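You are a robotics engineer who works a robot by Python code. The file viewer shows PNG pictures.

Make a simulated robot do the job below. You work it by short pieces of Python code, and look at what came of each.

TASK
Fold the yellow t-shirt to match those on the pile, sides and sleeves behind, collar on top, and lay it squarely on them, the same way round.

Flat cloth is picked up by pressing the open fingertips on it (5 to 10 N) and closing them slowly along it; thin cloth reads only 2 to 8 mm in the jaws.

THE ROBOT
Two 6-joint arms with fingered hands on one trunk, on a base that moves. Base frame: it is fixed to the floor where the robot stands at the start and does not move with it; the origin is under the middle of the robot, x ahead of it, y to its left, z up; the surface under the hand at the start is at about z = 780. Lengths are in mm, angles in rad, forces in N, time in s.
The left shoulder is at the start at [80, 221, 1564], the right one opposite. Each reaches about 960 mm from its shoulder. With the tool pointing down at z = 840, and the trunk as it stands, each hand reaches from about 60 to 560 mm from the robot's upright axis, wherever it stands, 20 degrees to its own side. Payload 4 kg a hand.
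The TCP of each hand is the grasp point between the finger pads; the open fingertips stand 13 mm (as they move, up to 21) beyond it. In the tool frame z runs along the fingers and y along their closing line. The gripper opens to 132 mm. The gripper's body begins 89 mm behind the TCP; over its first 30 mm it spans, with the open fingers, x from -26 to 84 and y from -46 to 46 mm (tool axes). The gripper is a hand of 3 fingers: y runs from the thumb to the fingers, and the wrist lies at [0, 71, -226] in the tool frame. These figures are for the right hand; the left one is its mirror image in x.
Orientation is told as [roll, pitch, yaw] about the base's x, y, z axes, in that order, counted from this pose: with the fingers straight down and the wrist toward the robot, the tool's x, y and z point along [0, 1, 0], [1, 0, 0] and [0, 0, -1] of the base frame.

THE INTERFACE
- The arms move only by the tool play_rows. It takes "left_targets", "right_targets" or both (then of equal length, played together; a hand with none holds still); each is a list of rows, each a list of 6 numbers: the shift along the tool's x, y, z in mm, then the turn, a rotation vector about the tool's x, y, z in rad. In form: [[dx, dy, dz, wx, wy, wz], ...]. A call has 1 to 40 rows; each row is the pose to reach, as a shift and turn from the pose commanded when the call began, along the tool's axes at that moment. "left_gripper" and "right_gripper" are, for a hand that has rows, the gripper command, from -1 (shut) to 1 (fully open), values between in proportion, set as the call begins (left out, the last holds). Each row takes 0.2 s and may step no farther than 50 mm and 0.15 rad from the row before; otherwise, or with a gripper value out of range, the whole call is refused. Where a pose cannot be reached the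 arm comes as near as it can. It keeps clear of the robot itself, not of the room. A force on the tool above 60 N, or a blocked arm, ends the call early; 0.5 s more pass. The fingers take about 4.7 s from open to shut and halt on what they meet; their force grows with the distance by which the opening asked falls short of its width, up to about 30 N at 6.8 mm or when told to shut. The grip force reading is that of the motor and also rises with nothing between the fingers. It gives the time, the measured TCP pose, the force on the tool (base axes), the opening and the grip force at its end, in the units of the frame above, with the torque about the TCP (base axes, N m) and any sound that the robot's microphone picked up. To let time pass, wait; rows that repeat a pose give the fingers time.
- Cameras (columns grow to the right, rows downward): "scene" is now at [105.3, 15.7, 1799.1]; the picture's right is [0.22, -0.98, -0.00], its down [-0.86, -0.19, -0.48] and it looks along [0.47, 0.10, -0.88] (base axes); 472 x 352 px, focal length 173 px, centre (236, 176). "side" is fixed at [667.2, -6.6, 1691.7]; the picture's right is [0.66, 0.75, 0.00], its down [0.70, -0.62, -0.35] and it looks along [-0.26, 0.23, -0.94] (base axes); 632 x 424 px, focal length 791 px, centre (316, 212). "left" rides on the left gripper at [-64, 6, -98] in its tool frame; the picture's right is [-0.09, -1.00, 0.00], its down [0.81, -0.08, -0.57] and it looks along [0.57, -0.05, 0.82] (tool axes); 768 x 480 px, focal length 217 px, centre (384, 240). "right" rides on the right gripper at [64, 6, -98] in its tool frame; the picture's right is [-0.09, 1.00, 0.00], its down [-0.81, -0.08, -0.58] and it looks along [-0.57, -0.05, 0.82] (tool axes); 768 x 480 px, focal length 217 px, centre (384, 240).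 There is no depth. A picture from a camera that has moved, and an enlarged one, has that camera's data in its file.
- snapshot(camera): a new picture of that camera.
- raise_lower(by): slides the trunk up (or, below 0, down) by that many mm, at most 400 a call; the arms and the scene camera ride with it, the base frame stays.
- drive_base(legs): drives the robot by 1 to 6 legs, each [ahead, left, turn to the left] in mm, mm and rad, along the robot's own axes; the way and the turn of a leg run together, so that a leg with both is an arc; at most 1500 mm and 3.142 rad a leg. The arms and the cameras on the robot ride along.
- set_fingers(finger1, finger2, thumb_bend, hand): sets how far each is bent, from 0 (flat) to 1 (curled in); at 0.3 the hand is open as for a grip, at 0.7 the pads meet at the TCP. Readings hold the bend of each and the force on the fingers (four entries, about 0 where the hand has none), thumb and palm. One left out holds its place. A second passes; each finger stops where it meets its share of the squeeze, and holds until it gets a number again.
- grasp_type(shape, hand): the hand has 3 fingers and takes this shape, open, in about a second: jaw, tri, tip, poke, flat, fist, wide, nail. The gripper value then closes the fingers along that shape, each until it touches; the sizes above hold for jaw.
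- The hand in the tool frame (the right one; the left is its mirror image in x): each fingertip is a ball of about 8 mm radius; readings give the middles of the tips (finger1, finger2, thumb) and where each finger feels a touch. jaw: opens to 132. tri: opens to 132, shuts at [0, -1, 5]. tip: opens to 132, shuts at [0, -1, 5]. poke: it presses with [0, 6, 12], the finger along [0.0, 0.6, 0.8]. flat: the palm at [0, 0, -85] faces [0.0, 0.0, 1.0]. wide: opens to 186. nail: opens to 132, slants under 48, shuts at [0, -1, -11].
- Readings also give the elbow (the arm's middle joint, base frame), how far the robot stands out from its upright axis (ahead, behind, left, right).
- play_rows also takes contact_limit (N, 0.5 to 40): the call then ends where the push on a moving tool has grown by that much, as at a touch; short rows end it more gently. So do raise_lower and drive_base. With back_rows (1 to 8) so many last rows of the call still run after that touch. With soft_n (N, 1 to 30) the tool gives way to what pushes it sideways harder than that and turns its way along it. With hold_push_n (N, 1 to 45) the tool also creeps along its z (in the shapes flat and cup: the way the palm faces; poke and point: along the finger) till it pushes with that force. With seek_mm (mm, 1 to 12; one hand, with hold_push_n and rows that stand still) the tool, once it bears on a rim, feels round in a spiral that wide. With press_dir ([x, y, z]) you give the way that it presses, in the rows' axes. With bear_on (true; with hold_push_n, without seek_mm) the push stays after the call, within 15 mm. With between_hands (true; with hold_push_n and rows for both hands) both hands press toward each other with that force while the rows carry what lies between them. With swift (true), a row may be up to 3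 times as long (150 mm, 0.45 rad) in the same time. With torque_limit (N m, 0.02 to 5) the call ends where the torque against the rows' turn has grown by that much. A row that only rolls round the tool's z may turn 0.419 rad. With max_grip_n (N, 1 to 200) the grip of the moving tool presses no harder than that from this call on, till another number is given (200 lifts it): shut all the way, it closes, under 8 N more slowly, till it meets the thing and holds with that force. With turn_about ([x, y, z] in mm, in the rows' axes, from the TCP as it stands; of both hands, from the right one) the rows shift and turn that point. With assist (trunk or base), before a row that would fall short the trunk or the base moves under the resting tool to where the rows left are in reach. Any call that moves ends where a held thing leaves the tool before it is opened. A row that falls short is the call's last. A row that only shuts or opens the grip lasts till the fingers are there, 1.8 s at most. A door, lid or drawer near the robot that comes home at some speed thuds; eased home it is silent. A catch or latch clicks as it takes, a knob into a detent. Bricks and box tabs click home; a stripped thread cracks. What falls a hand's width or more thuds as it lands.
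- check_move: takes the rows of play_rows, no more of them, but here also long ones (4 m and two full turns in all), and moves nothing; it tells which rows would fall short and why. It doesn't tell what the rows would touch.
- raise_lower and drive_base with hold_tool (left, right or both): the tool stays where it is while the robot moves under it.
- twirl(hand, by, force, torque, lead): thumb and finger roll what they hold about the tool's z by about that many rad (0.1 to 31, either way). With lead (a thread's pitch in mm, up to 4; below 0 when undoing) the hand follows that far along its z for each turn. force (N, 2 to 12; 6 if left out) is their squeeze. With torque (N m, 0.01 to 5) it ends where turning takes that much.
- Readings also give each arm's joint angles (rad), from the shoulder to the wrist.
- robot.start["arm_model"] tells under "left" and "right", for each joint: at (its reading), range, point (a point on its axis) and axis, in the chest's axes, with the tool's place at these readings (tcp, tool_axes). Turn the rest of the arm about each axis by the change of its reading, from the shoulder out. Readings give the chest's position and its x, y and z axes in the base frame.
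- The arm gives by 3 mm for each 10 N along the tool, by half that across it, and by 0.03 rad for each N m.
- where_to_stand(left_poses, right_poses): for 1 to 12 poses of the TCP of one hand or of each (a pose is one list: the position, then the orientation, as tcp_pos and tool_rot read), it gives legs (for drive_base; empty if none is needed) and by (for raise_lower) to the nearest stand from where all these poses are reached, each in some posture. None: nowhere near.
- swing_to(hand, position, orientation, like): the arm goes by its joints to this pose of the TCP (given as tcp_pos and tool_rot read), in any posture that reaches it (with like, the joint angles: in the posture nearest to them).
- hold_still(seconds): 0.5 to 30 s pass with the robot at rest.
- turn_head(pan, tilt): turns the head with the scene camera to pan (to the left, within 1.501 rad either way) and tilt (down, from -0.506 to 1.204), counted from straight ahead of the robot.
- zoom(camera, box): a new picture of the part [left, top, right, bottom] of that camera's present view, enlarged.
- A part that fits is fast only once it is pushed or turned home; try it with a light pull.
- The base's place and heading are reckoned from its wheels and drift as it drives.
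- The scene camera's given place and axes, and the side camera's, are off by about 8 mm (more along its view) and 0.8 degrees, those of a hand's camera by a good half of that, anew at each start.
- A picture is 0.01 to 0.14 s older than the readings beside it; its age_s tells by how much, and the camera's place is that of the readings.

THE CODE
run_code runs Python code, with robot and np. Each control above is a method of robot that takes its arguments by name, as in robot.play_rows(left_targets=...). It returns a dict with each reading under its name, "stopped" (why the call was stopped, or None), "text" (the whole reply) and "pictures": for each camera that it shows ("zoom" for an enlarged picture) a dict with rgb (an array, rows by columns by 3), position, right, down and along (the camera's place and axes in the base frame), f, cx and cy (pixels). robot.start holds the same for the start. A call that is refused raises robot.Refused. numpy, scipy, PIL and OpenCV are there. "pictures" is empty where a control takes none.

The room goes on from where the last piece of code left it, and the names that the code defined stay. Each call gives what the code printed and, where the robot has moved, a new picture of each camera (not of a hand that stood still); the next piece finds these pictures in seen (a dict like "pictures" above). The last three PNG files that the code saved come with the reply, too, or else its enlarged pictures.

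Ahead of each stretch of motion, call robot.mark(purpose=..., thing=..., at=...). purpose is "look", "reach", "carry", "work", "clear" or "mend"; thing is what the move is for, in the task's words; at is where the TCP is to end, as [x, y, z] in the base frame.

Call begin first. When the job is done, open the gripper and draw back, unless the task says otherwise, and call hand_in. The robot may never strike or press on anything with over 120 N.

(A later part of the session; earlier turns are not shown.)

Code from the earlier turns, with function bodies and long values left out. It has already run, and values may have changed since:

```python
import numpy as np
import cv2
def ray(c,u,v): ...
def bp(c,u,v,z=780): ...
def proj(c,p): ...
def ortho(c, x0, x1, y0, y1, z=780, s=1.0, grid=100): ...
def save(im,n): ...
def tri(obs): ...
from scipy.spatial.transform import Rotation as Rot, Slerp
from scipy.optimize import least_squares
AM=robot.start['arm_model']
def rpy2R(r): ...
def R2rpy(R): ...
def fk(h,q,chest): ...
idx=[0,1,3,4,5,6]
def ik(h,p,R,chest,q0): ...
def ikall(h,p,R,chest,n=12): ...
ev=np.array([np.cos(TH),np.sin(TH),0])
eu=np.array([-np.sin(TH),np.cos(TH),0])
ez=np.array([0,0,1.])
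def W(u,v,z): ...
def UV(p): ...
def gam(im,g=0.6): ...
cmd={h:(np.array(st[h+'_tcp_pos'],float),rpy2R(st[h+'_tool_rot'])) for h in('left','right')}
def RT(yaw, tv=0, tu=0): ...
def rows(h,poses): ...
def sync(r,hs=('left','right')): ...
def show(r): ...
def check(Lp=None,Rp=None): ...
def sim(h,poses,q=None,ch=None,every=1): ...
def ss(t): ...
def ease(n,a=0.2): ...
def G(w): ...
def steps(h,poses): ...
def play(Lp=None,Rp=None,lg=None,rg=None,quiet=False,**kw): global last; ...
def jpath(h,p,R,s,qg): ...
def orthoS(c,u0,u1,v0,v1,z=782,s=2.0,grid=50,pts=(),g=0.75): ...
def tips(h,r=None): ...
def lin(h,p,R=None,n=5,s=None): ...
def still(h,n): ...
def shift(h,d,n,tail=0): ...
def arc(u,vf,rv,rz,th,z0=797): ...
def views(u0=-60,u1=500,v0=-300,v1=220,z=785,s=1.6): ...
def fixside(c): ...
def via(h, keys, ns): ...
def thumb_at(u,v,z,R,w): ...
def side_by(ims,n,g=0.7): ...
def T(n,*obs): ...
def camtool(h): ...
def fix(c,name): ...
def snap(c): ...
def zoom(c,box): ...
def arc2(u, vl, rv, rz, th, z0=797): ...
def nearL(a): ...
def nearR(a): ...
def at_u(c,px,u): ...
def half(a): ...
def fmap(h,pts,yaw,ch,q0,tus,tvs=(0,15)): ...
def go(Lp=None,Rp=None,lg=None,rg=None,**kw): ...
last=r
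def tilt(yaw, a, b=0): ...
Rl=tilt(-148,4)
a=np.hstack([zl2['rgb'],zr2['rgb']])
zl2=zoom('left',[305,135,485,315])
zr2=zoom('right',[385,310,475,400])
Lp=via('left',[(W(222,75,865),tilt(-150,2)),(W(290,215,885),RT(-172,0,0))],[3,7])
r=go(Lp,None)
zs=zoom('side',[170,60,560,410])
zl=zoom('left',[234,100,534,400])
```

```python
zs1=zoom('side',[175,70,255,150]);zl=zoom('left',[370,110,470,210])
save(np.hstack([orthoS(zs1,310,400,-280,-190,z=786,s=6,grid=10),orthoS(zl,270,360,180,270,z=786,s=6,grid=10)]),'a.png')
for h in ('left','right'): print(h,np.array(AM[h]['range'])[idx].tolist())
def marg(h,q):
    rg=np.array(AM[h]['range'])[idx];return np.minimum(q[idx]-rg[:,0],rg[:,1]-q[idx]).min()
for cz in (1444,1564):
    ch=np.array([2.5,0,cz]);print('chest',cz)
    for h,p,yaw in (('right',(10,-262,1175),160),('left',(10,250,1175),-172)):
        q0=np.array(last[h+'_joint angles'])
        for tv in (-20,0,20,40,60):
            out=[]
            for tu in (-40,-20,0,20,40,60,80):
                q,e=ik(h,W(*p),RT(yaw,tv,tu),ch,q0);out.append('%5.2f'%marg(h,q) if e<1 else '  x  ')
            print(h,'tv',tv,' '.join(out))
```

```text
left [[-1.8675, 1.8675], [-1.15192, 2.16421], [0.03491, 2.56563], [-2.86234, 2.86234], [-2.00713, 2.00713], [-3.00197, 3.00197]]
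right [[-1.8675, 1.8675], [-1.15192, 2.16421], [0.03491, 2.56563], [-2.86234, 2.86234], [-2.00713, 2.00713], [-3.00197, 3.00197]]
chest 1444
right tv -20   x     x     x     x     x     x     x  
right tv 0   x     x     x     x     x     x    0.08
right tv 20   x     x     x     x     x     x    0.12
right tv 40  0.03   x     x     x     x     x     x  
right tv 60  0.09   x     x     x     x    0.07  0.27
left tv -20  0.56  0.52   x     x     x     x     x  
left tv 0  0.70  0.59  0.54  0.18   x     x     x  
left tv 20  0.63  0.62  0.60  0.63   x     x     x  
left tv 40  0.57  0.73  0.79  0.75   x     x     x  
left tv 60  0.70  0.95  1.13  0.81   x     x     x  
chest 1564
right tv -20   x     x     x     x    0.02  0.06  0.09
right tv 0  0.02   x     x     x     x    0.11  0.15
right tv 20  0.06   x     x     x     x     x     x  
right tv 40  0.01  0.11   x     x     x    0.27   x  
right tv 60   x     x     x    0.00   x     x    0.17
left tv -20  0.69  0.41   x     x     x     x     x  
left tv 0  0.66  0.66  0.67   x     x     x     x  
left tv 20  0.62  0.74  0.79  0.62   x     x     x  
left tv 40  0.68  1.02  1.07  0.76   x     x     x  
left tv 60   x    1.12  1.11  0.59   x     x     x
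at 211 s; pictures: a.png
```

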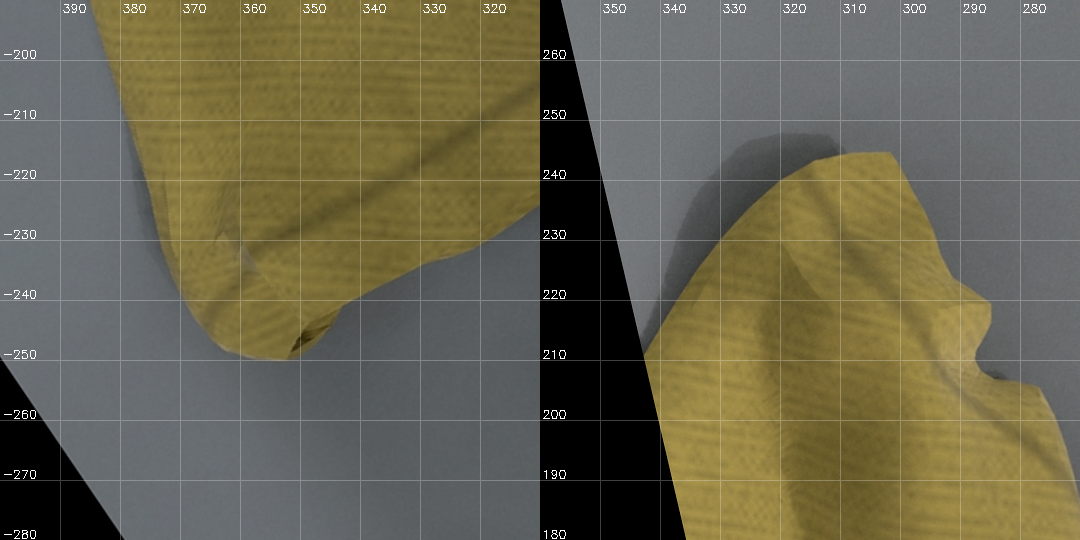

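```python
def best(h,p,ch,q0,Rpref,wR=0.15,mg=0.3):
    rg=np.array(AM[h]['range'])[idx]
    def f(x):
        q=np.zeros(7);q[idx]=x
        pp,RR,_=fk(h,q,ch)
        m=np.minimum(x-rg[:,0],rg[:,1]-x)
        return np.r_[pp-p,wR*10*Rot.from_matrix(RR@Rpref.T).as_rotvec(),60*np.maximum(0,mg-m)]
    s=least_squares(f,np.clip(np.array(q0,float)[idx],rg[:,0]+1e-3,rg[:,1]-1e-3),bounds=(rg[:,0],rg[:,1]))
    q=np.zeros(7);q[idx]=s.x;pp,RR,pts=fk(h,q,ch)
    return q,RR,pts,np.linalg.norm(pp-p)
def desc(R_): return 'z',np.array([R_[:,2]@eu,R_[:,2]@ev,R_[2,2]]).round(2),'y',np.array([R_[:,1]@eu,R_[:,1]@ev,R_[2,1]]).round(2)
rng=np.random.default_rng(1)
for cz in (1444,1584):
  ch=np.array([2.5,0,cz])
  for p in [(15,-255,1165),(15,-215,1165)]:
    seenq=[]
    for k in range(14):
        q0=np.array([rng.uniform(-1.5,1),rng.uniform(-0.8,0.5),0,2.0,rng.uniform(-2,2),rng.uniform(-1.5,1.5),rng.uniform(-2.5,0)])
        q,RR,pts,e=best('right',W(*p),ch,q0,RT(160,20,0))
        if e<2 and marg('right',q)>0.15 and not any(np.abs(q-o).max()<0.2 for o in seenq):
            seenq.append(q);print(cz,p,q[idx].round(2),'m %.2f'%marg('right',q),*desc(RR),'wr',UV(pts[5]).round(),'el',UV(pts[3]).round())
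```

```text
1444 (15, -255, 1165) [ 0.9  -0.85  2.27 -0.85  1.61 -1.16] m 0.30 z [0.64 0.76 0.1 ] y [ 0.38 -0.2  -0.9 ] wr [-104. -440. 1078.] el [ 199. -578. 1168.]
1444 (15, -255, 1165) [-1.57 -0.85  2.15 -2.51 -1.71 -1.16] m 0.30 z [-0.02  0.97  0.25] y [ 0.08  0.25 -0.97] wr [  24. -456. 1041.] el [-285. -536. 1169.]
1444 (15, -255, 1165) [ 0.65 -0.43  2.27  1.65 -1.71 -2.7 ] m 0.30 z [0.99 0.05 0.14] y [ 0.04 -0.99  0.1 ] wr [-205. -337. 1141.] el [  61. -548. 1088.]
1444 (15, -255, 1165) [-1.57 -0.4   2.23  1.11  1.71  0.36] m 0.30 z [-0.86  0.51 -0.08] y [-0.31 -0.64 -0.7 ] wr [ 186. -415. 1134.] el [-144. -499. 1084.]
1444 (15, -215, 1165) [ 0.42 -0.85  2.27  2.46 -1.21  1.52] m 0.30 z [0.54 0.83 0.09] y [ 0.37 -0.13 -0.92] wr [ -82. -413. 1079.] el [ 124. -674. 1168.]
1444 (15, -215, 1165) [-1.38 -0.29  2.27  1.16  1.71  0.66] m 0.30 z [-0.81  0.5  -0.32] y [ 0.03 -0.5  -0.87] wr [ 199. -363. 1175.] el [ -99. -501. 1074.]
1444 (15, -215, 1165) [-1.38 -0.29  2.27 -1.98 -1.71 -2.48] m 0.30 z [-0.81  0.5  -0.32] y [ 0.03 -0.5  -0.87] wr [ 199. -363. 1175.] el [ -99. -501. 1074.]
1444 (15, -215, 1165) [ 0.47 -0.24  2.27  1.52 -1.71 -2.7 ] m 0.30 z [ 0.99 -0.08 -0.09] y [-0.08 -1.    0.06] wr [-214. -266. 1189.] el [  -2. -510. 1071.]
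1444 (15, -215, 1165) [ 0.42 -0.85  2.27 -0.68  1.21 -1.62] m 0.30 z [0.54 0.83 0.09] y [ 0.37 -0.13 -0.92] wr [ -82. -413. 1078.] el [ 123. -674. 1168.]
1584 (15, -255, 1165) [-1.57 -0.52  2.27 -1.43 -1.71 -2.5 ] m 0.30 z [-0.66  0.48 -0.57] y [-0.24 -0.86 -0.44] wr [ 148. -424. 1263.] el [-185. -510. 1240.]
1584 (15, -255, 1165) [ 0.55 -0.48  2.27  0.97 -1.71 -2.7 ] m 0.30 z [ 0.95  0.08 -0.31] y [ 0.24 -0.81  0.53] wr [-182. -330. 1272.] el [  64. -567. 1233.]
1584 (15, -255, 1165) [ 0.86 -0.85  1.81 -0.77  1.71 -1.84] m 0.30 z [0.33 0.94 0.07] y [ 0.32 -0.04 -0.95] wr [ -37. -470. 1082.] el [ 195. -587. 1309.]
1584 (15, -255, 1165) [ 0.86 -0.85  1.81  2.37 -1.71  1.3 ] m 0.30 z [0.33 0.94 0.07] y [ 0.32 -0.04 -0.95] wr [ -37. -470. 1082.] el [ 195. -587. 1309.]
1584 (15, -255, 1165) [-1.47 -0.85  1.81  0.77  1.71  2.7 ] m 0.30 z [0.32 0.94 0.07] y [ 0.31 -0.03 -0.95] wr [ -35. -471. 1082.] el [-278. -560. 1309.]
1584 (15, -255, 1165) [ 1.04 -0.85  2.27 -1.49  1.63 -1.1 ] m 0.30 z [ 0.61  0.65 -0.45] y [ 0.23 -0.69 -0.68] wr [-107. -450. 1218.] el [ 211. -544. 1309.]
1584 (15, -215, 1165) [-1.38 -0.5   2.27  1.6   1.71  1.24] m 0.30 z [-0.47  0.57 -0.68] y [ 0.28 -0.63 -0.72] wr [ 141. -387. 1266.] el [-168. -534. 1237.]
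1584 (15, -215, 1165) [ 0.57 -0.85  2.27 -1.37  1.1  -1.23] m 0.30 z [ 0.54  0.7  -0.46] y [ 0.25 -0.66 -0.71] wr [ -90. -420. 1218.] el [ 151. -648. 1308.]
1584 (15, -215, 1165) [-1.38 -0.5   2.27 -1.54 -1.71 -1.9 ] m 0.30 z [-0.47  0.57 -0.68] y [ 0.28 -0.63 -0.72] wr [ 141. -387. 1266.] el [-168. -534. 1237.]
1584 (15, -215, 1165) [-0.29 -0.85  1.95 -0.01  1.03 -2.7 ] m 0.30 z [ 0.32  0.94 -0.09] y [ 0.31 -0.19 -0.93] wr [ -35. -442. 1120.] el [ -46. -729. 1308.]
1584 (15, -215, 1165) [ 0.3  -0.31  2.27  0.82 -1.71 -2.7 ] m 0.30 z [ 0.86 -0.1  -0.5 ] y [ 0.17 -0.88  0.45] wr [-167. -255. 1311.] el [   4. -538. 1215.]
at 211 s; pictures: none, as the robot has not moved
```

```python
robot.mark(purpose='mend',thing='yellow t-shirt, both cuffs',at=list(map(float,W(355,-239,796))))
Rr=RT(163,-2,0.6);Rl=RT(-178,-2,0)
Rp=via('right',[(W(250,-205,868),RT(152,0,4)),(W(353,-239,830),Rr),(W(355,-239,803),Rr)],[7,5,3])
Lp=via('left',[(W(308,229,840),Rl),(W(310,229,804),Rl)],[10,5])
r=go(Lp,Rp,G(15),G(15))
if r and r['ok']:
    r=play(still('left',5),still('right',5),hold_push_n=7)
    print(tips('left'));print(tips('right'))
    zl=zoom('left',[284,130,484,330]);zr=zoom('right',[284,130,484,330]);side_by([zl['rgb'],zr['rgb']],'a.png')
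```

```text
t 214.7 stopped None chest [2.9, 1.6, 1444.1]
left uvz [310.28 228.64 802.1 ] rot [  -0.2   -2.1 -163.7] F [0.6, -0.1, 0.1] w 14.1 gf 0.0 q [0.086, 0.459, 0.0, 0.948, -0.182, -0.761, -2.855]
   tips [[-11.8, 15.7, 5.3], [12.1, 14.2, 5.8], [-0.2, -16.2, 3.1]] ff [0.0, 0.0, 0.1, 0.1, 0.0, 0.0]
right uvz [ 355.45 -238.45  803.3 ] rot [  0.   -1.8 176.9] F [0.0, -0.1, 0.4] w 14.8 gf 0.1 q [-1.429, 0.173, 0.0, 1.363, -0.667, -1.489, -1.618]
   tips [[11.8, 14.8, 4.4], [-11.7, 16.6, 5.0], [0.2, -17.1, 5.1]] ff [0.1, 0.1, 0.1, 0.1, 0.1, 0.0]
t 216.3 stopped None chest [1.4, 0.5, 1444.2]
left uvz [309.72 229.63 795.3 ] rot [  -0.2   -1.9 -163.7] F [-0.1, -0.1, 7.3] w 15.2 gf 0.0 q [0.087, 0.476, 0.0, 0.897, -0.187, -0.726, -2.847]
   tips [[-11.8, 15.7, 5.3], [12.1, 14.2, 5.8], [-0.2, -16.2, 3.1]] ff [0.0, 0.0, 0.0, 0.0, 1.2, 0.0]
right uvz [ 355.88 -238.14  795.3 ] rot [ -0.2  -1.5 176.9] F [0.9, -1.1, 8.0] w 15.6 gf 0.1 q [-1.429, 0.18, 0.0, 1.33, -0.674, -1.466, -1.597]
   tips [[11.8, 14.8, 4.4], [-11.7, 16.6, 5.0], [-0.2, -15.4, 3.1]] ff [0.0, 0.0, 0.1, 0.0, 0.1, 0.0]
[[320.95 213.34 790.56]
 [297.12 215.7  789.94]
 [310.52 245.7  791.67]]
[[ 349.07 -255.88  791.25]
 [ 372.05 -250.61  790.77]
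 [ 351.52 -223.46  791.8 ]]
at 216 s; pictures: scene, right, left, side, a.png
```

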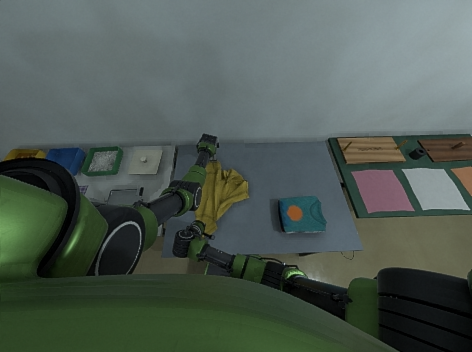

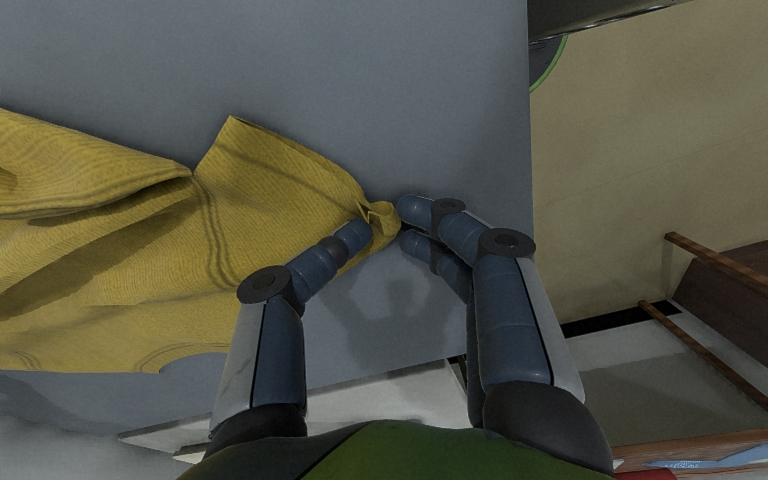

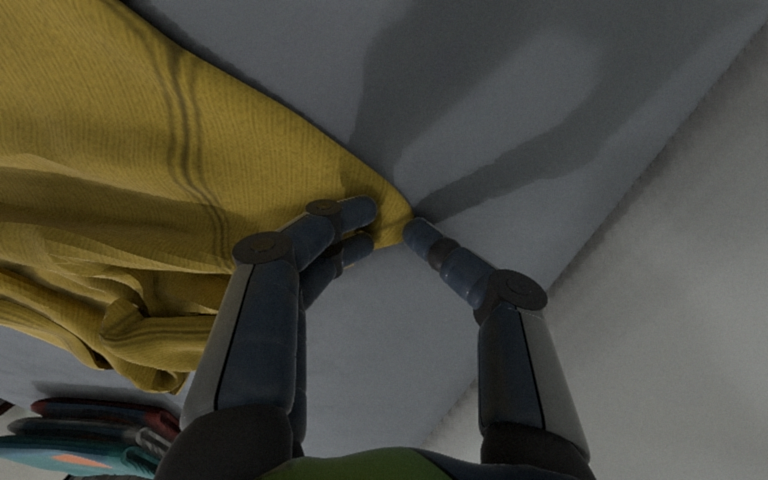

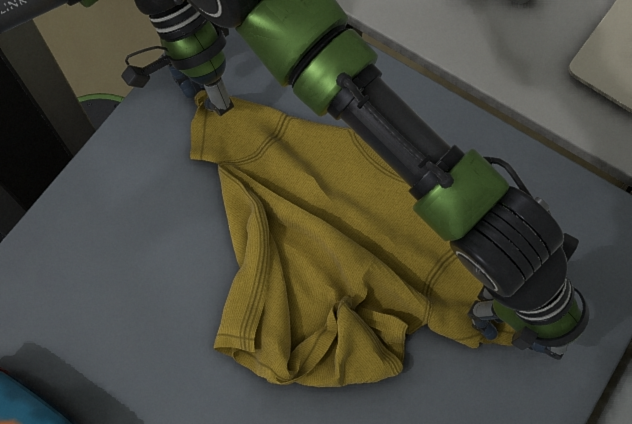

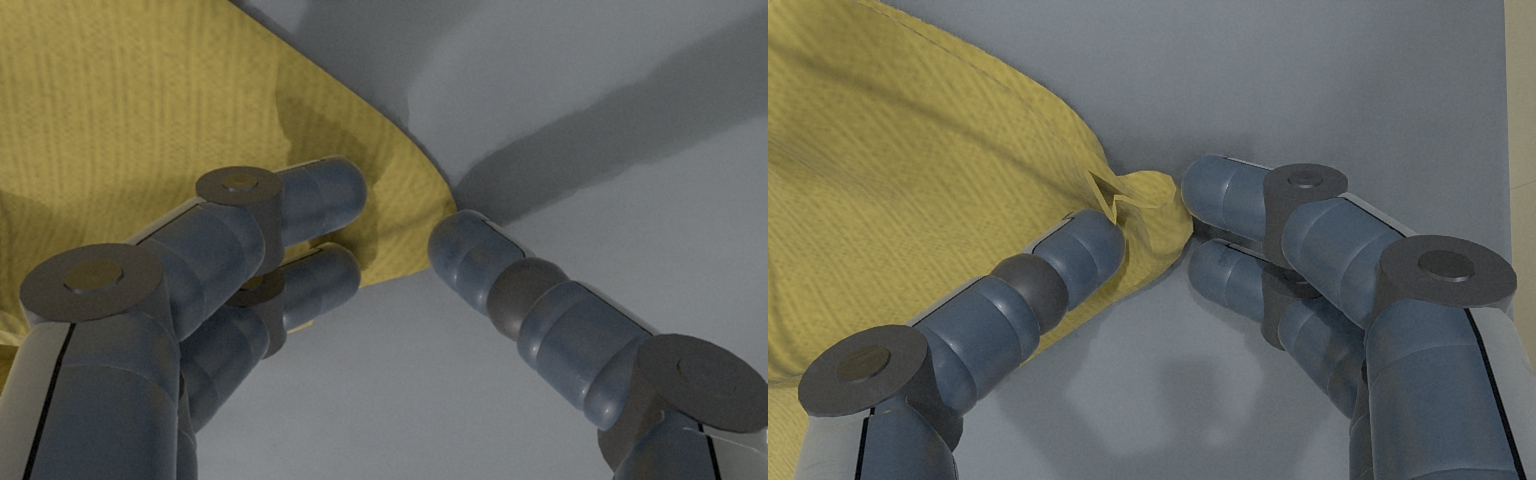

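```python
dl=cmd['left'][1][:,1].copy();dl[2]=0;dr=-cmd['right'][1][:,1].copy();dr[2]=0
r=play(shift('left',dl*5,3,3),shift('right',dr*5,3,3),-1,-1,hold_push_n=7)
robot.mark(purpose='mend',thing='yellow t-shirt, hung by its cuffs',at=list(map(float,W(15,-205,1175))))
r=go(lin('left',W(300,245,838),RT(-178,0,0),5),lin('right',W(312,-228,838),RT(166,0,8),5))
zl=zoom('left',[284,130,484,330]);zr=zoom('right',[284,130,484,330]);side_by([zl['rgb'],zr['rgb']],'a.png')
```

```text
t 218.2 stopped None chest [1.6, 0.7, 1444.1]
left uvz [309.4  224.81 795.4 ] rot [  -0.1   -1.9 -163.7] F [0.2, -0.5, 6.5] w 0.0 gf 29.8 q [0.084, 0.456, 0.0, 0.93, -0.185, -0.738, -2.848]
   tips [[-11.7, -3.4, 3.2], [11.5, 6.0, 5.4], [-0.3, 1.0, 2.1]] ff [0.1, 0.1, 0.0, 0.0, 0.0, 0.1]
right uvz [ 354.68 -232.97  794.9 ] rot [ -0.2  -1.7 176.9] F [0.8, -0.6, 6.3] w 0.0 gf 30.2 q [-1.417, 0.182, 0.0, 1.326, -0.67, -1.457, -1.607]
   tips [[12.2, 3.7, 6.0], [-11.9, 3.1, 5.2], [0.1, -6.3, 2.9]] ff [0.0, 0.0, 0.0, 0.0, 0.1, 0.1]
t 219.9 stopped None chest [2.9, 1.0, 1444.1]
left uvz [300.13 243.91 835.1 ] rot [   0.1   -0.3 -164.1] F [0.7, -0.1, -0.3] w 0.0 gf 29.9 q [0.073, 0.469, 0.0, 1.025, -0.178, -0.817, -2.859]
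   tips [[-11.7, -3.4, 3.2], [12.7, 2.5, 4.0], [0.1, 2.6, 0.1]] ff [0.0, 0.0, 0.1, 0.0, 0.0, 0.0]
right uvz [ 311.62 -228.71  836.  ] rot [  -7.6   -2.3 -179.9] F [0.5, 0.3, -0.3] w 0.0 gf 30.1 q [-1.344, -0.019, 0.0, 1.684, -0.621, -1.407, -1.726]
   tips [[12.2, 3.7, 6.0], [-11.9, 3.1, 5.2], [0.1, -6.3, 2.9]] ff [0.0, 0.0, 0.0, 0.0, 0.1, 0.0]
at 221 s; pictures: scene, right, left, side, a.png
```

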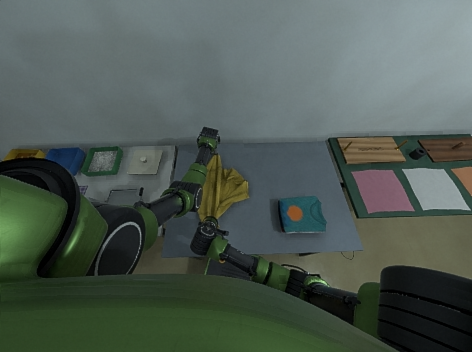

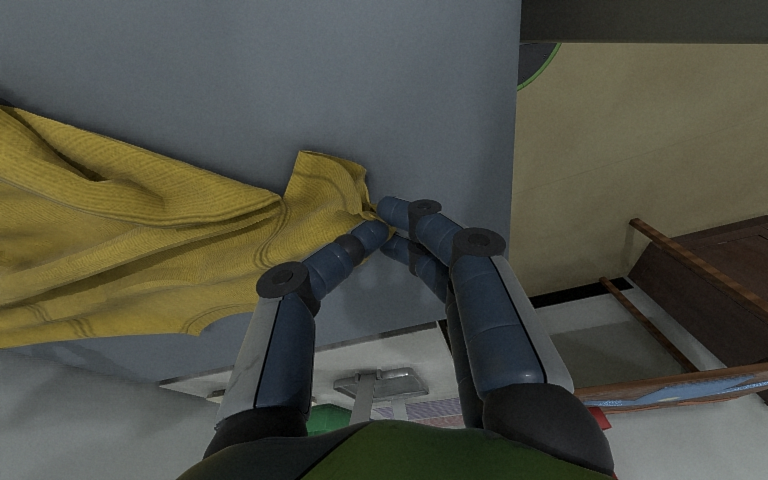

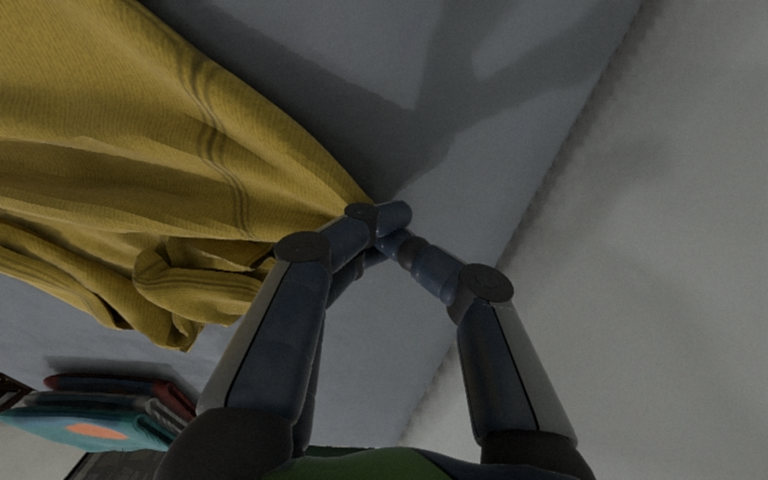

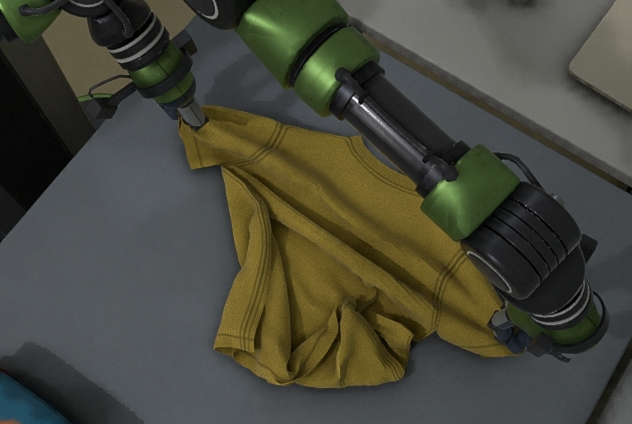

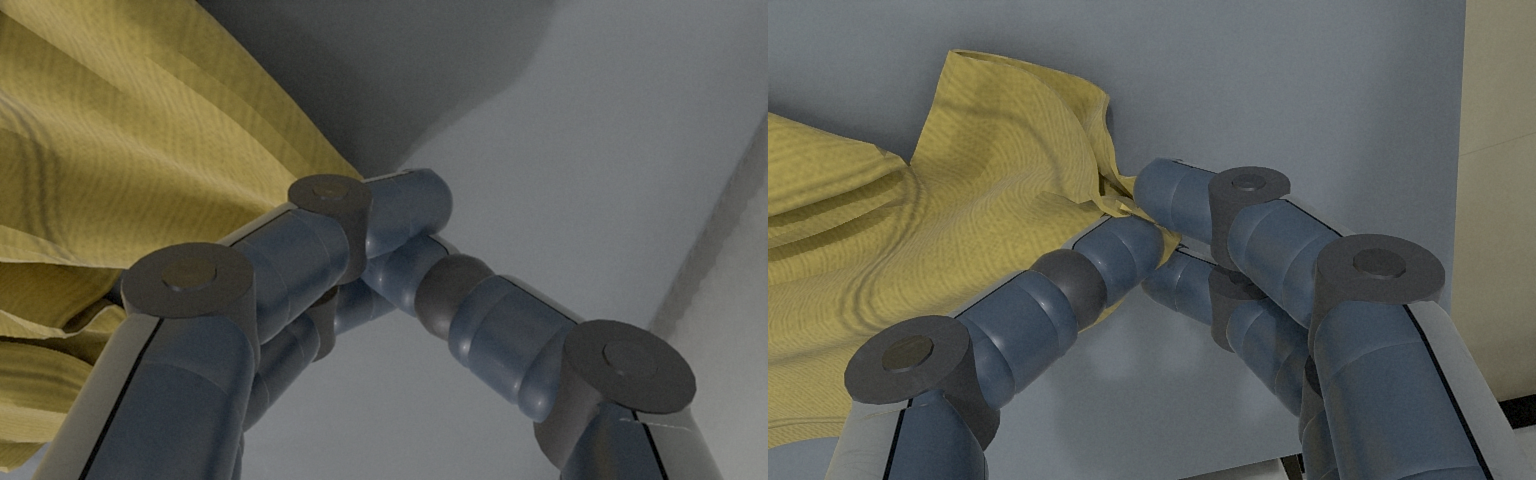

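```python
zs1=zoom('side',[470,285,560,375]);zs2=zoom('side',[150,80,240,170]);side_by([zs2['rgb'],zs1['rgb']],'a.png')
def softpath(h,ps,Rs,ch=None,q=None,mg=0.22,wR=1.0):
    ch=np.array(last['chest position']) if ch is None else ch
    q=np.array(last[h+'_joint angles']) if q is None else q
    out=[];qs=[]
    for p,R_ in zip(ps,Rs):
        q,RR,pts,e=best(h,p,ch,q,R_,wR=wR,mg=mg);out.append((p,Rot.from_matrix(RR).as_matrix()));qs.append((q.copy(),pts,e))
    return out,qs
n=22
key=[(W(215,-215,930),RT(170,0,32)),(W(95,-205,1085),RT(175,0,62)),(W(15,-205,1175),RT(180,-3,80))]
Rp0=via('right',key,[7,8,7])
sim('right',Rp0,every=3)
Lp=via('left',[(W(212,260,930),RT(-176,8,-5)),(W(95,271,1085),RT(-174,12,-12)),(W(15,271,1175),RT(-172,15,-18))],[7,8,7])
sim('left',Lp,every=5)
print(steps('right',Rp0),steps('left',Lp))
print(robot.check_move(left_targets=rows('left',Lp),right_targets=rows('right',Rp0))['text'][:600])
```

```text
right 0 err 0.0 [-1.33 -0.03  1.71 -0.61 -1.39 -1.74] tcp [ 308. -227.  841.] wrist [ 290. -296. 1067.]
right 3 err 0.0 [-1.18 -0.21  1.97 -0.47 -1.25 -1.84] tcp [ 267. -222.  879.] wrist [ 208. -291. 1097.]
right 6 err 0.0 [-0.9  -0.39  2.2  -0.15 -1.04 -2.09] tcp [ 215. -215.  930.] wrist [ 106. -285. 1128.]
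right 9 err 0.0 [-0.53 -0.48  2.34  0.32 -1.01 -2.48] tcp [ 169. -210.  986.] wrist [  21. -281. 1157.]
right 12 err 0.0 [-0.13 -0.47  2.42  0.78 -1.22 -2.78] tcp [ 123. -206. 1049.] wrist [ -58. -277. 1184.]
right 15 err 0.0 [ 0.17 -0.39  2.42  1.08 -1.45 -2.82] tcp [  81. -205. 1101.] wrist [-121. -275. 1201.]
right 18 err 0.0 [ 0.39 -0.29  2.38  1.33 -1.62 -2.73] tcp [  37. -205. 1151.] wrist [-180. -274. 1213.]
right 21 err 0.0 [ 0.47 -0.23  2.35  1.44 -1.67 -2.67] tcp [  15. -205. 1175.] wrist [-207. -274. 1218.]
left 0 err 0.0 [ 0.07  0.48  1.01 -0.19 -0.81 -2.84] tcp [297. 246. 841.] wrist [ 295.  174. 1066.]
left 5 err 0.0 [-0.04  0.46  1.22 -0.25 -0.9  -2.69] tcp [227. 258. 913.] wrist [ 239.  160. 1128.]
left 10 err 0.0 [-0.14  0.54  1.35 -0.28 -1.06 -2.59] tcp [ 153.  267. 1008.] wrist [ 179.  158. 1216.]
left 15 err 0.0 [-0.23  0.67  1.38 -0.3  -1.18 -2.5 ] tcp [  81.  271. 1101.] wrist [ 124.  155. 1302.]
left 20 err 0.0 [-0.31  0.79  1.36 -0.32 -1.23 -2.4 ] tcp [  18.  271. 1172.] wrist [  77.  147. 1364.]
left 21 err 0.0 [-0.31  0.8   1.35 -0.32 -1.24 -2.4 ] tcp [  15.  271. 1175.] wrist [  75.  147. 1367.]
(np.float64(26.441528175240823), 0.08035909566065746) (np.float64(26.240574699495955), 0.03189344930525908)
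every row is in reach
left fingertips at the last pose, as now bent (base frame): [[785.0, 22.0, 1166.0], [786.0, -2.0, 1172.0], [783.0, 10.0, 1171.0]]
right fingertips at the last pose, as now bent (base frame): [[320.0, -104.0, 1161.0], [321.0, -100.0, 1184.0], [330.0, -102.0, 1172.0]]
at 227 s; pictures: scene, side, a.png
```

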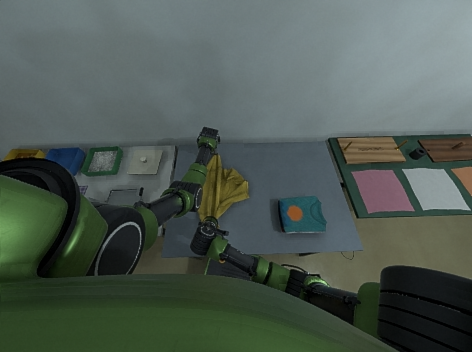

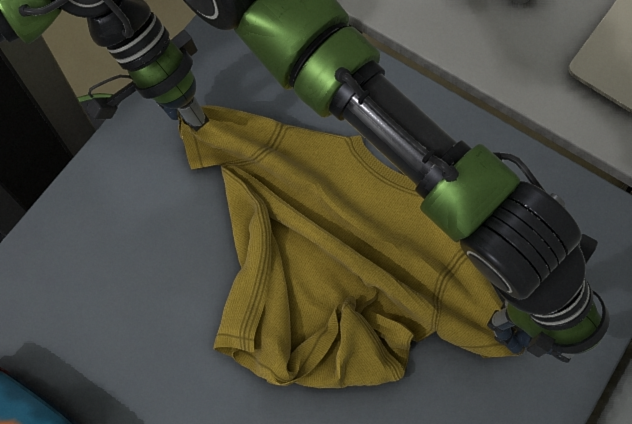

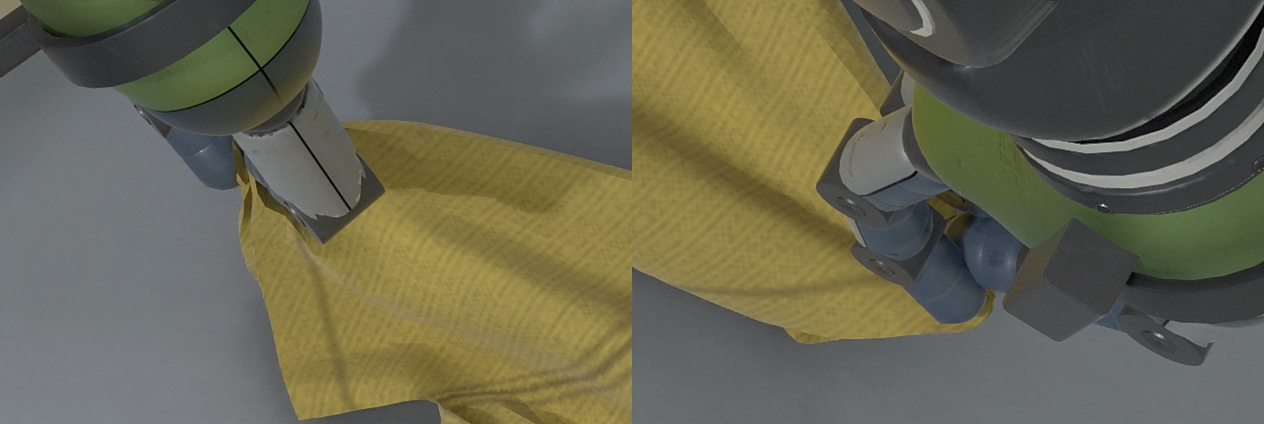

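```python
r=go(lin('left',W(292,256,848),RT(-178,1,0),3),lin('right',W(296,-231,848),RT(167,0,12),3))
zs1=zoom('side',[470,285,560,375]);zl=zoom('left',[284,130,484,330]);side_by([zl['rgb'],zs1['rgb']],'a.png')
```

```text
t 230.7 stopped None chest [3.0, 1.2, 1444.1]
left uvz [292.46 254.66 844.4 ] rot [   0.2    0.6 -164.1] F [0.7, 0.0, 0.0] w 0.0 gf 30.1 q [0.061, 0.492, 0.0, 1.011, -0.19, -0.812, -2.843]
   tips [[-11.7, -3.4, 3.2], [12.7, 2.5, 4.0], [0.1, 2.6, 0.1]] ff [0.0, 0.0, 0.0, 0.0, 0.0, 0.1]
right uvz [ 295.59 -231.01  845.8 ] rot [ -11.5   -2.8 -178.6] F [0.9, 0.3, -0.1] w 0.0 gf 30.4 q [-1.309, -0.101, 0.0, 1.792, -0.585, -1.346, -1.747]
   tips [[12.2, 3.7, 6.0], [-11.9, 3.1, 5.2], [0.1, -6.3, 2.9]] ff [0.0, 0.0, 0.0, 0.1, 0.1, 0.1]
at 232 s; pictures: scene, right, left, side, a.png
```

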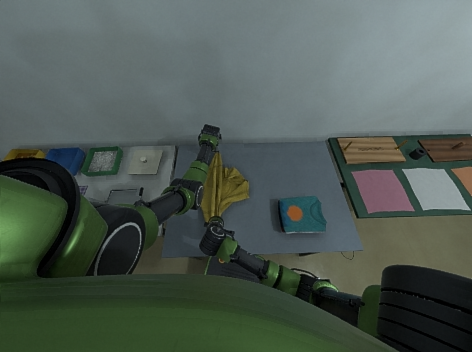

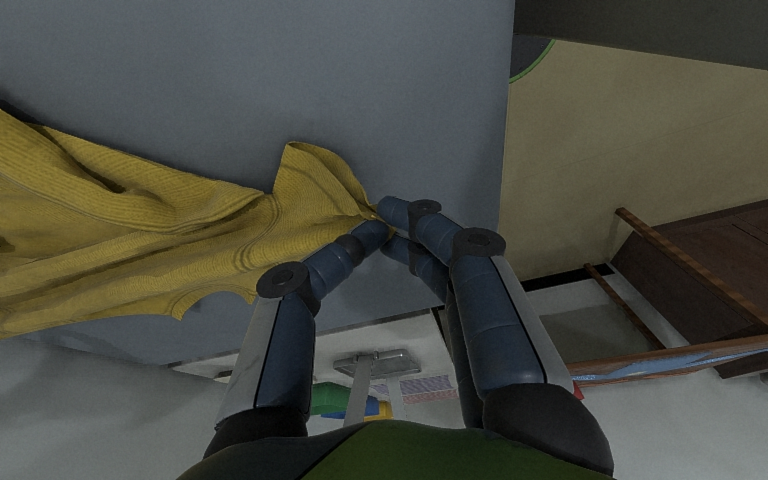

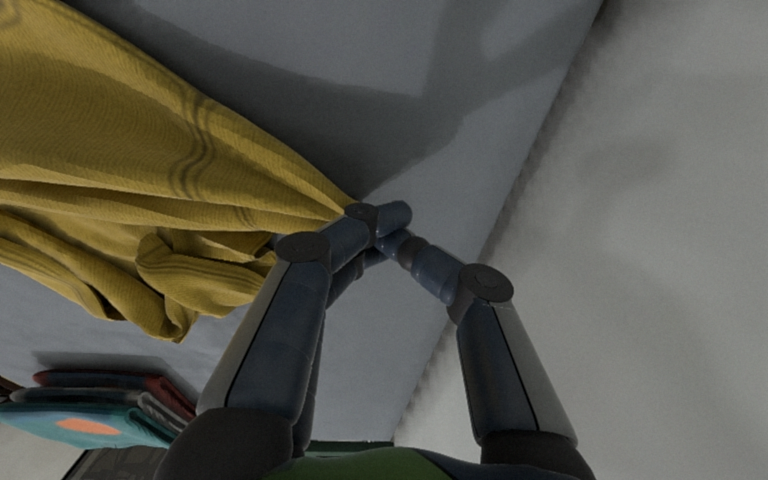

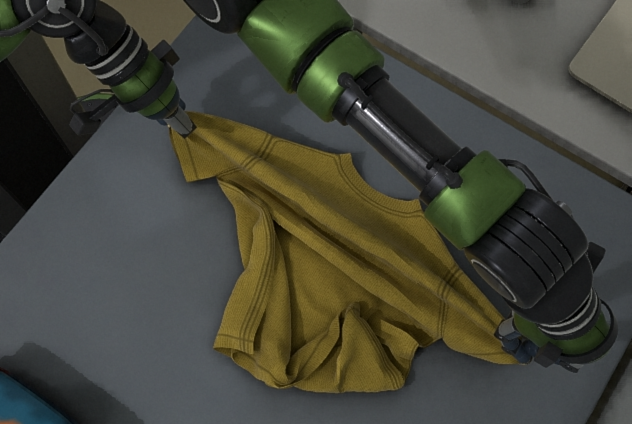

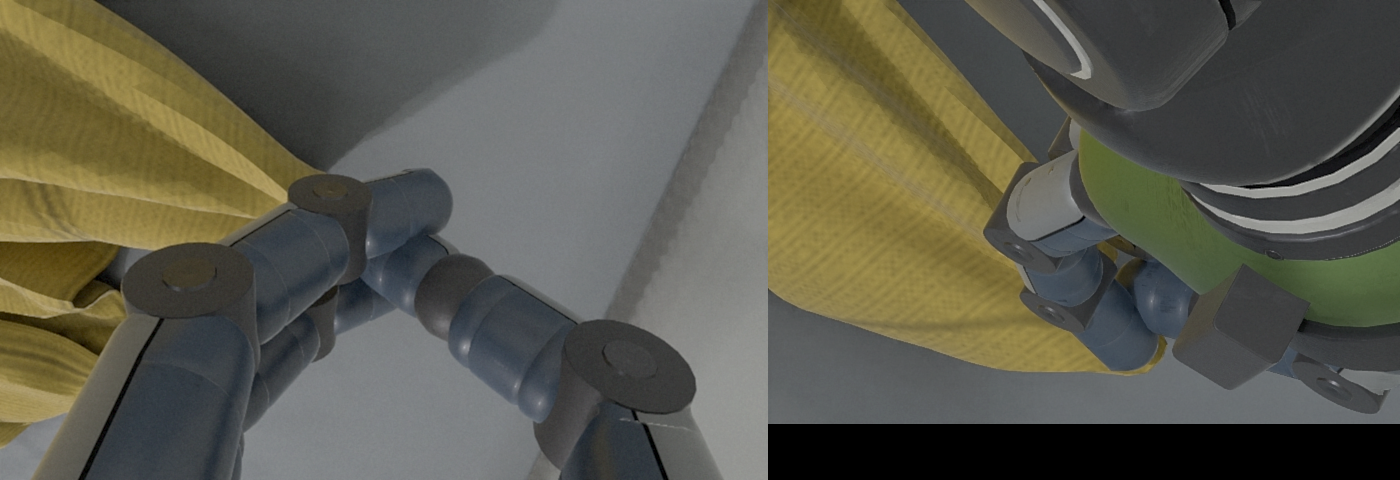

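```python
Rp=via('right',[(W(205,-215,940),RT(171,0,35)),(W(98,-206,1085),RT(175,0,62)),(W(20,-205,1172),RT(180,-3,80))],[7,8,8])
Lp=via('left',[(W(204,269,942),RT(-176,8,-5)),(W(98,278,1088),RT(-174,12,-12)),(W(20,279,1175),RT(-172,15,-18))],[7,8,8])
r=go(Lp,Rp)
sc=robot.snapshot(camera='scene')['pictures']['scene']
zc=robot.zoom(camera='scene',box=[200,60,400,280])['pictures']['zoom']
save(gam(cv2.resize(zc['rgb'],None,fx=2,fy=2,interpolation=cv2.INTER_CUBIC),0.7),'c.png')
```

```text
t 241.8 stopped None chest [3.5, -0.7, 1444.1]
left uvz [  20.48  278.16 1171.7 ] rot [  19.7   12.2 -158.4] F [2.0, 0.0, -0.4] w 0.0 gf 29.8 q [-0.295, 0.792, 0.0, 1.367, -0.307, -1.236, -2.419]
   tips [[-11.7, -3.4, 3.2], [12.7, 2.5, 4.0], [0.1, 2.6, 0.1]] ff [0.0, 0.1, 0.0, 0.0, 0.0, 0.0]
right uvz [  19.97 -203.27 1169.8 ] rot [ -79.7   -3.3 -165.8] F [5.4, -2.4, 0.1] w 0.0 gf 29.5 q [0.454, -0.253, 0.0, 2.365, 1.422, -1.662, -2.683]
   tips [[12.2, 3.7, 6.0], [-12.4, 2.3, 4.2], [0.1, -6.3, 2.9]] ff [0.0, 0.0, 0.0, 0.0, 0.1, 0.0]
at 243 s; pictures: scene, right, left, side, c.png
```

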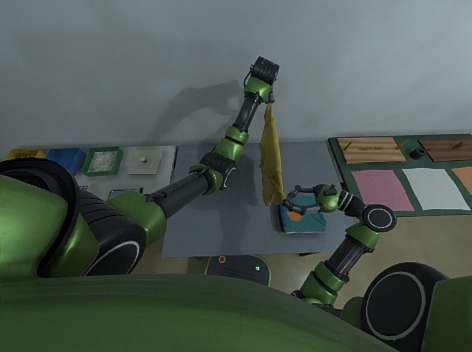

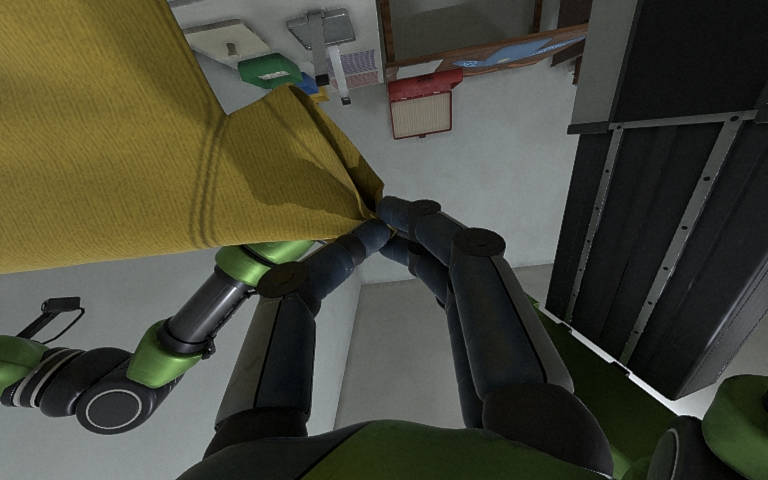

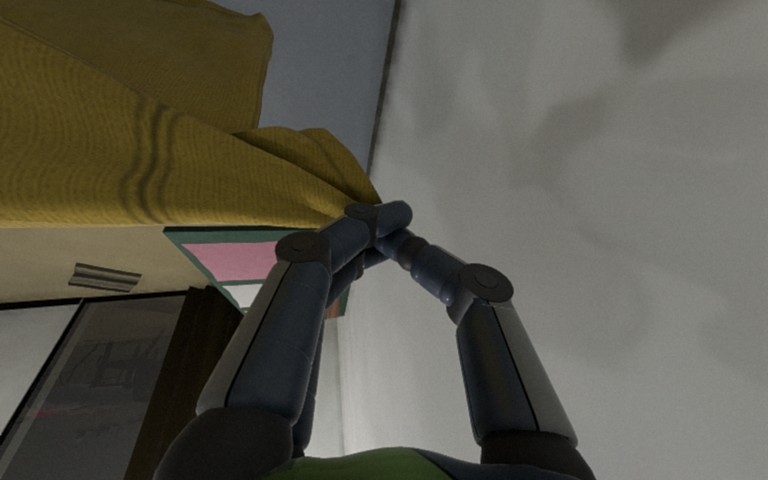

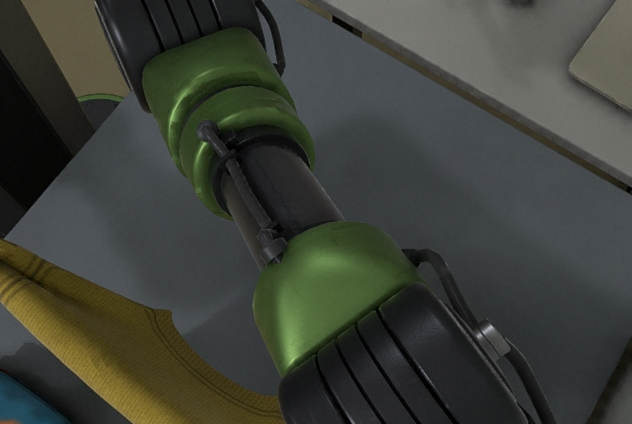

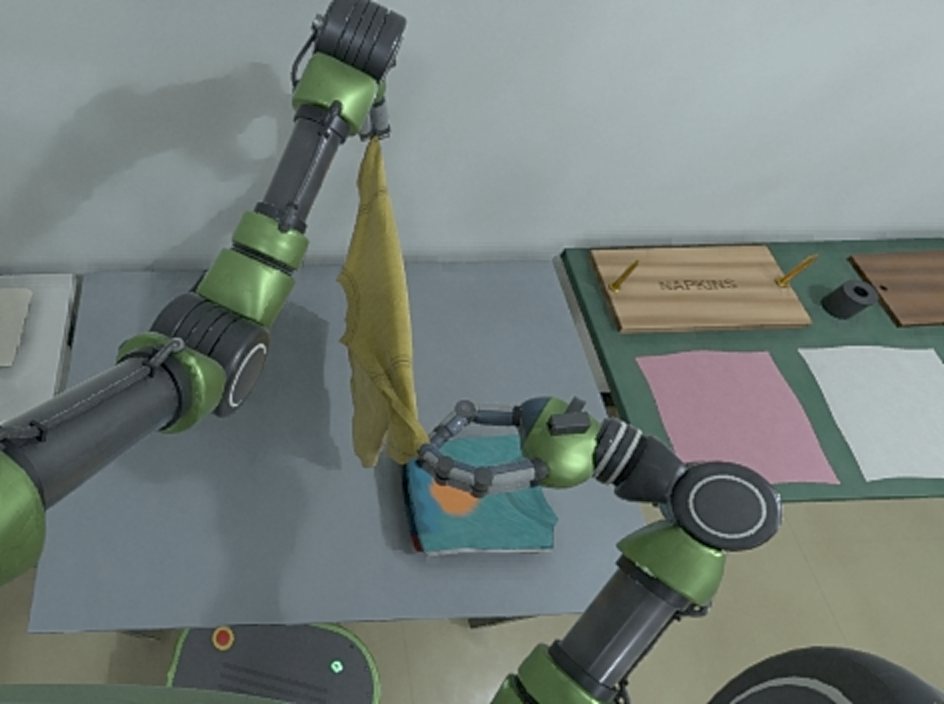

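```python
zl=zoom('left',[60,0,360,190]);zc=robot.zoom(camera='scene',box=[250,130,305,215])['pictures']['zoom']
cs=snap('side');cl=snap('left')
save(gam(zl['rgb'],0.55),'a.png');save(gam(cv2.resize(zc['rgb'],None,fx=2,fy=2,interpolation=cv2.INTER_CUBIC),0.7),'c.png')
zs=zoom('side',[0,220,320,424]);save(gam(zs['rgb'],0.6),'b.png')
```

```text
at 243 s; pictures: a.png, c.png, b.png
```

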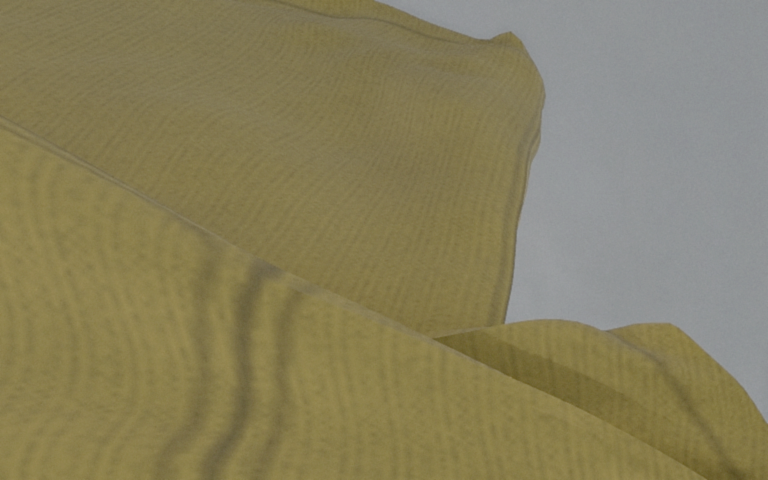

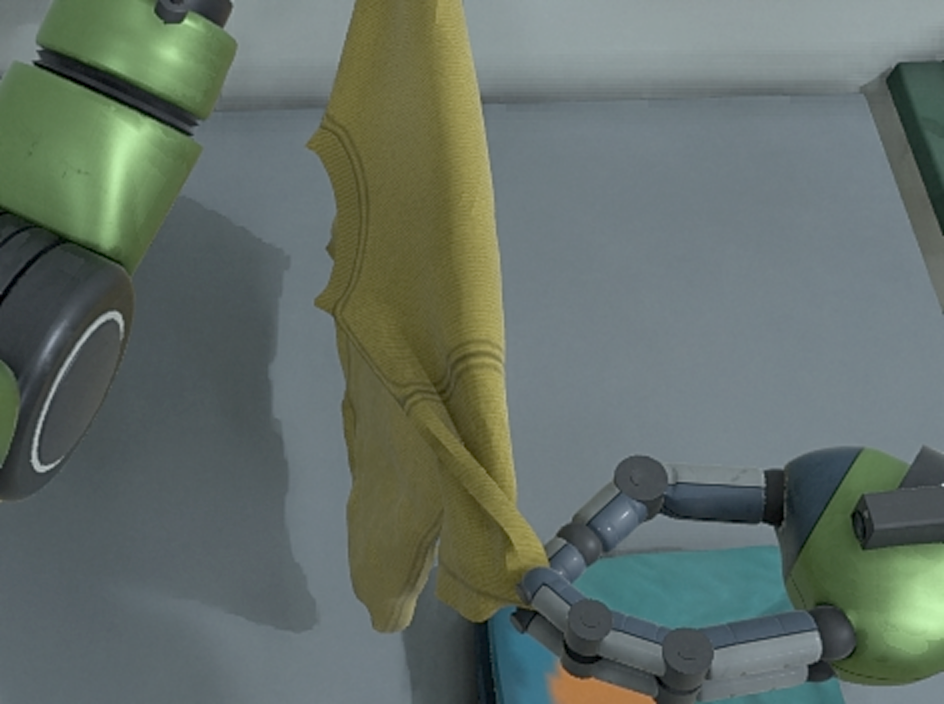

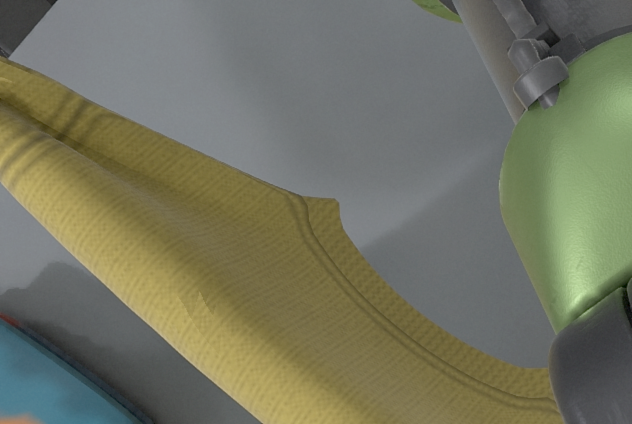

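```python
T('near neck',(zs,337,200),(zc,315/2,302/2))
T('far hem',(zl,512,32),(zc,327/2,253/2))
for z in (790,810,830): print(z,UV(bp(zl,512,32,z)),UV(bp(zc,385/2,630/2,z)),UV(bp(zc,327/2,253/2,z)))
print('shadow',UV(bp(zc,310/2,628/2,780)),UV(bp(zc,290/2,258/2,780)))
```

```text
near neck [  85.36  -19.83 1077.5 ] [1.5, 1.5]
far hem [ 30.65 173.97 826.5 ] [1.6, 1.6]
790 [ 25.19 168.07 790.  ] [ 12.78 -93.21 790.  ] [ 22.22 198.32 790.  ]
810 [ 29.09 171.33 810.  ] [ 16.68 -99.88 810.  ] [ 25.92 185.1  810.  ]
830 [ 32.99 174.6  830.  ] [  20.59 -106.54  830.  ] [ 29.61 171.89 830.  ]
shadow [ 59.61 -87.05 780.  ] [ 48.51 201.3  780.  ]
at 243 s; pictures: none, as the robot has not moved
```

```python
robot.mark(purpose='mend',thing='yellow t-shirt, laid out flat',at=list(map(float,W(255,-225,806))))
keys=[((8,1142),-205,80,15,-18,-172),((75,1078),-208,64,13,-13,-174),((205,965),-217,38,8,-6,-176),((305,882),-224,20,3,-2,-178),((285,848),-225,17,1,0,-178),((255,808),-225,12,0,0,-178)]
ns=[3,5,7,6,3,4]
Rp=via('right',[(W(k[0][0],k[1],k[0][1]),RT(167+13*(k[2]-12)/68,-3*(k[2]-12)/68,k[2])) for k in keys],ns)
Lp=via('left',[(W(k[0][0],k[1]+482,k[0][1]+2),RT(k[5],k[3],k[4])) for k in keys],ns)
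print(steps('right',Rp),steps('left',Lp))
r=go(Lp,Rp)
zs=zoom('side',[130,40,600,424])
save(orthoS(zs,-20,480,-290,300,z=786,s=1.7),'a.png')
zc=robot.zoom(camera='scene',box=[160,130,310,255])['pictures']['zoom']
save(gam(cv2.resize(zc['rgb'],None,fx=2,fy=2,interpolation=cv2.INTER_CUBIC),0.7),'c.png')
```

```text
(np.float64(26.33263463706248), 0.07484351111805977) (np.float64(26.33263463706246), 0.025604590477664342)
t 249.6 stopped None chest [3.1, 0.6, 1444.1]
left uvz [255.3  255.99 806.9 ] rot [   0.    0. -164.] F [0.8, 0.0, -0.1] w 0.0 gf 30.1 q [-0.003, 0.585, 0.0, 0.747, -0.293, -0.672, -2.691]
   tips [[-11.7, -3.4, 3.2], [12.7, 2.5, 4.0], [0.1, 2.6, 0.1]] ff [0.1, 0.1, 0.0, 0.0, 0.0, 0.0]
right uvz [ 254.56 -225.4   805.8 ] rot [ -11.4   -2.9 -178.6] F [0.7, 0.1, 0.4] w 0.0 gf 29.6 q [-1.23, -0.178, 0.0, 1.751, -0.579, -1.204, -1.749]
   tips [[12.2, 3.7, 6.0], [-11.5, 3.1, 4.9], [-0.1, -5.5, 3.0]] ff [0.0, 0.0, 0.0, 0.0, 0.0, 0.0]
at 250 s; pictures: scene, right, left, side, a.png, c.png
```

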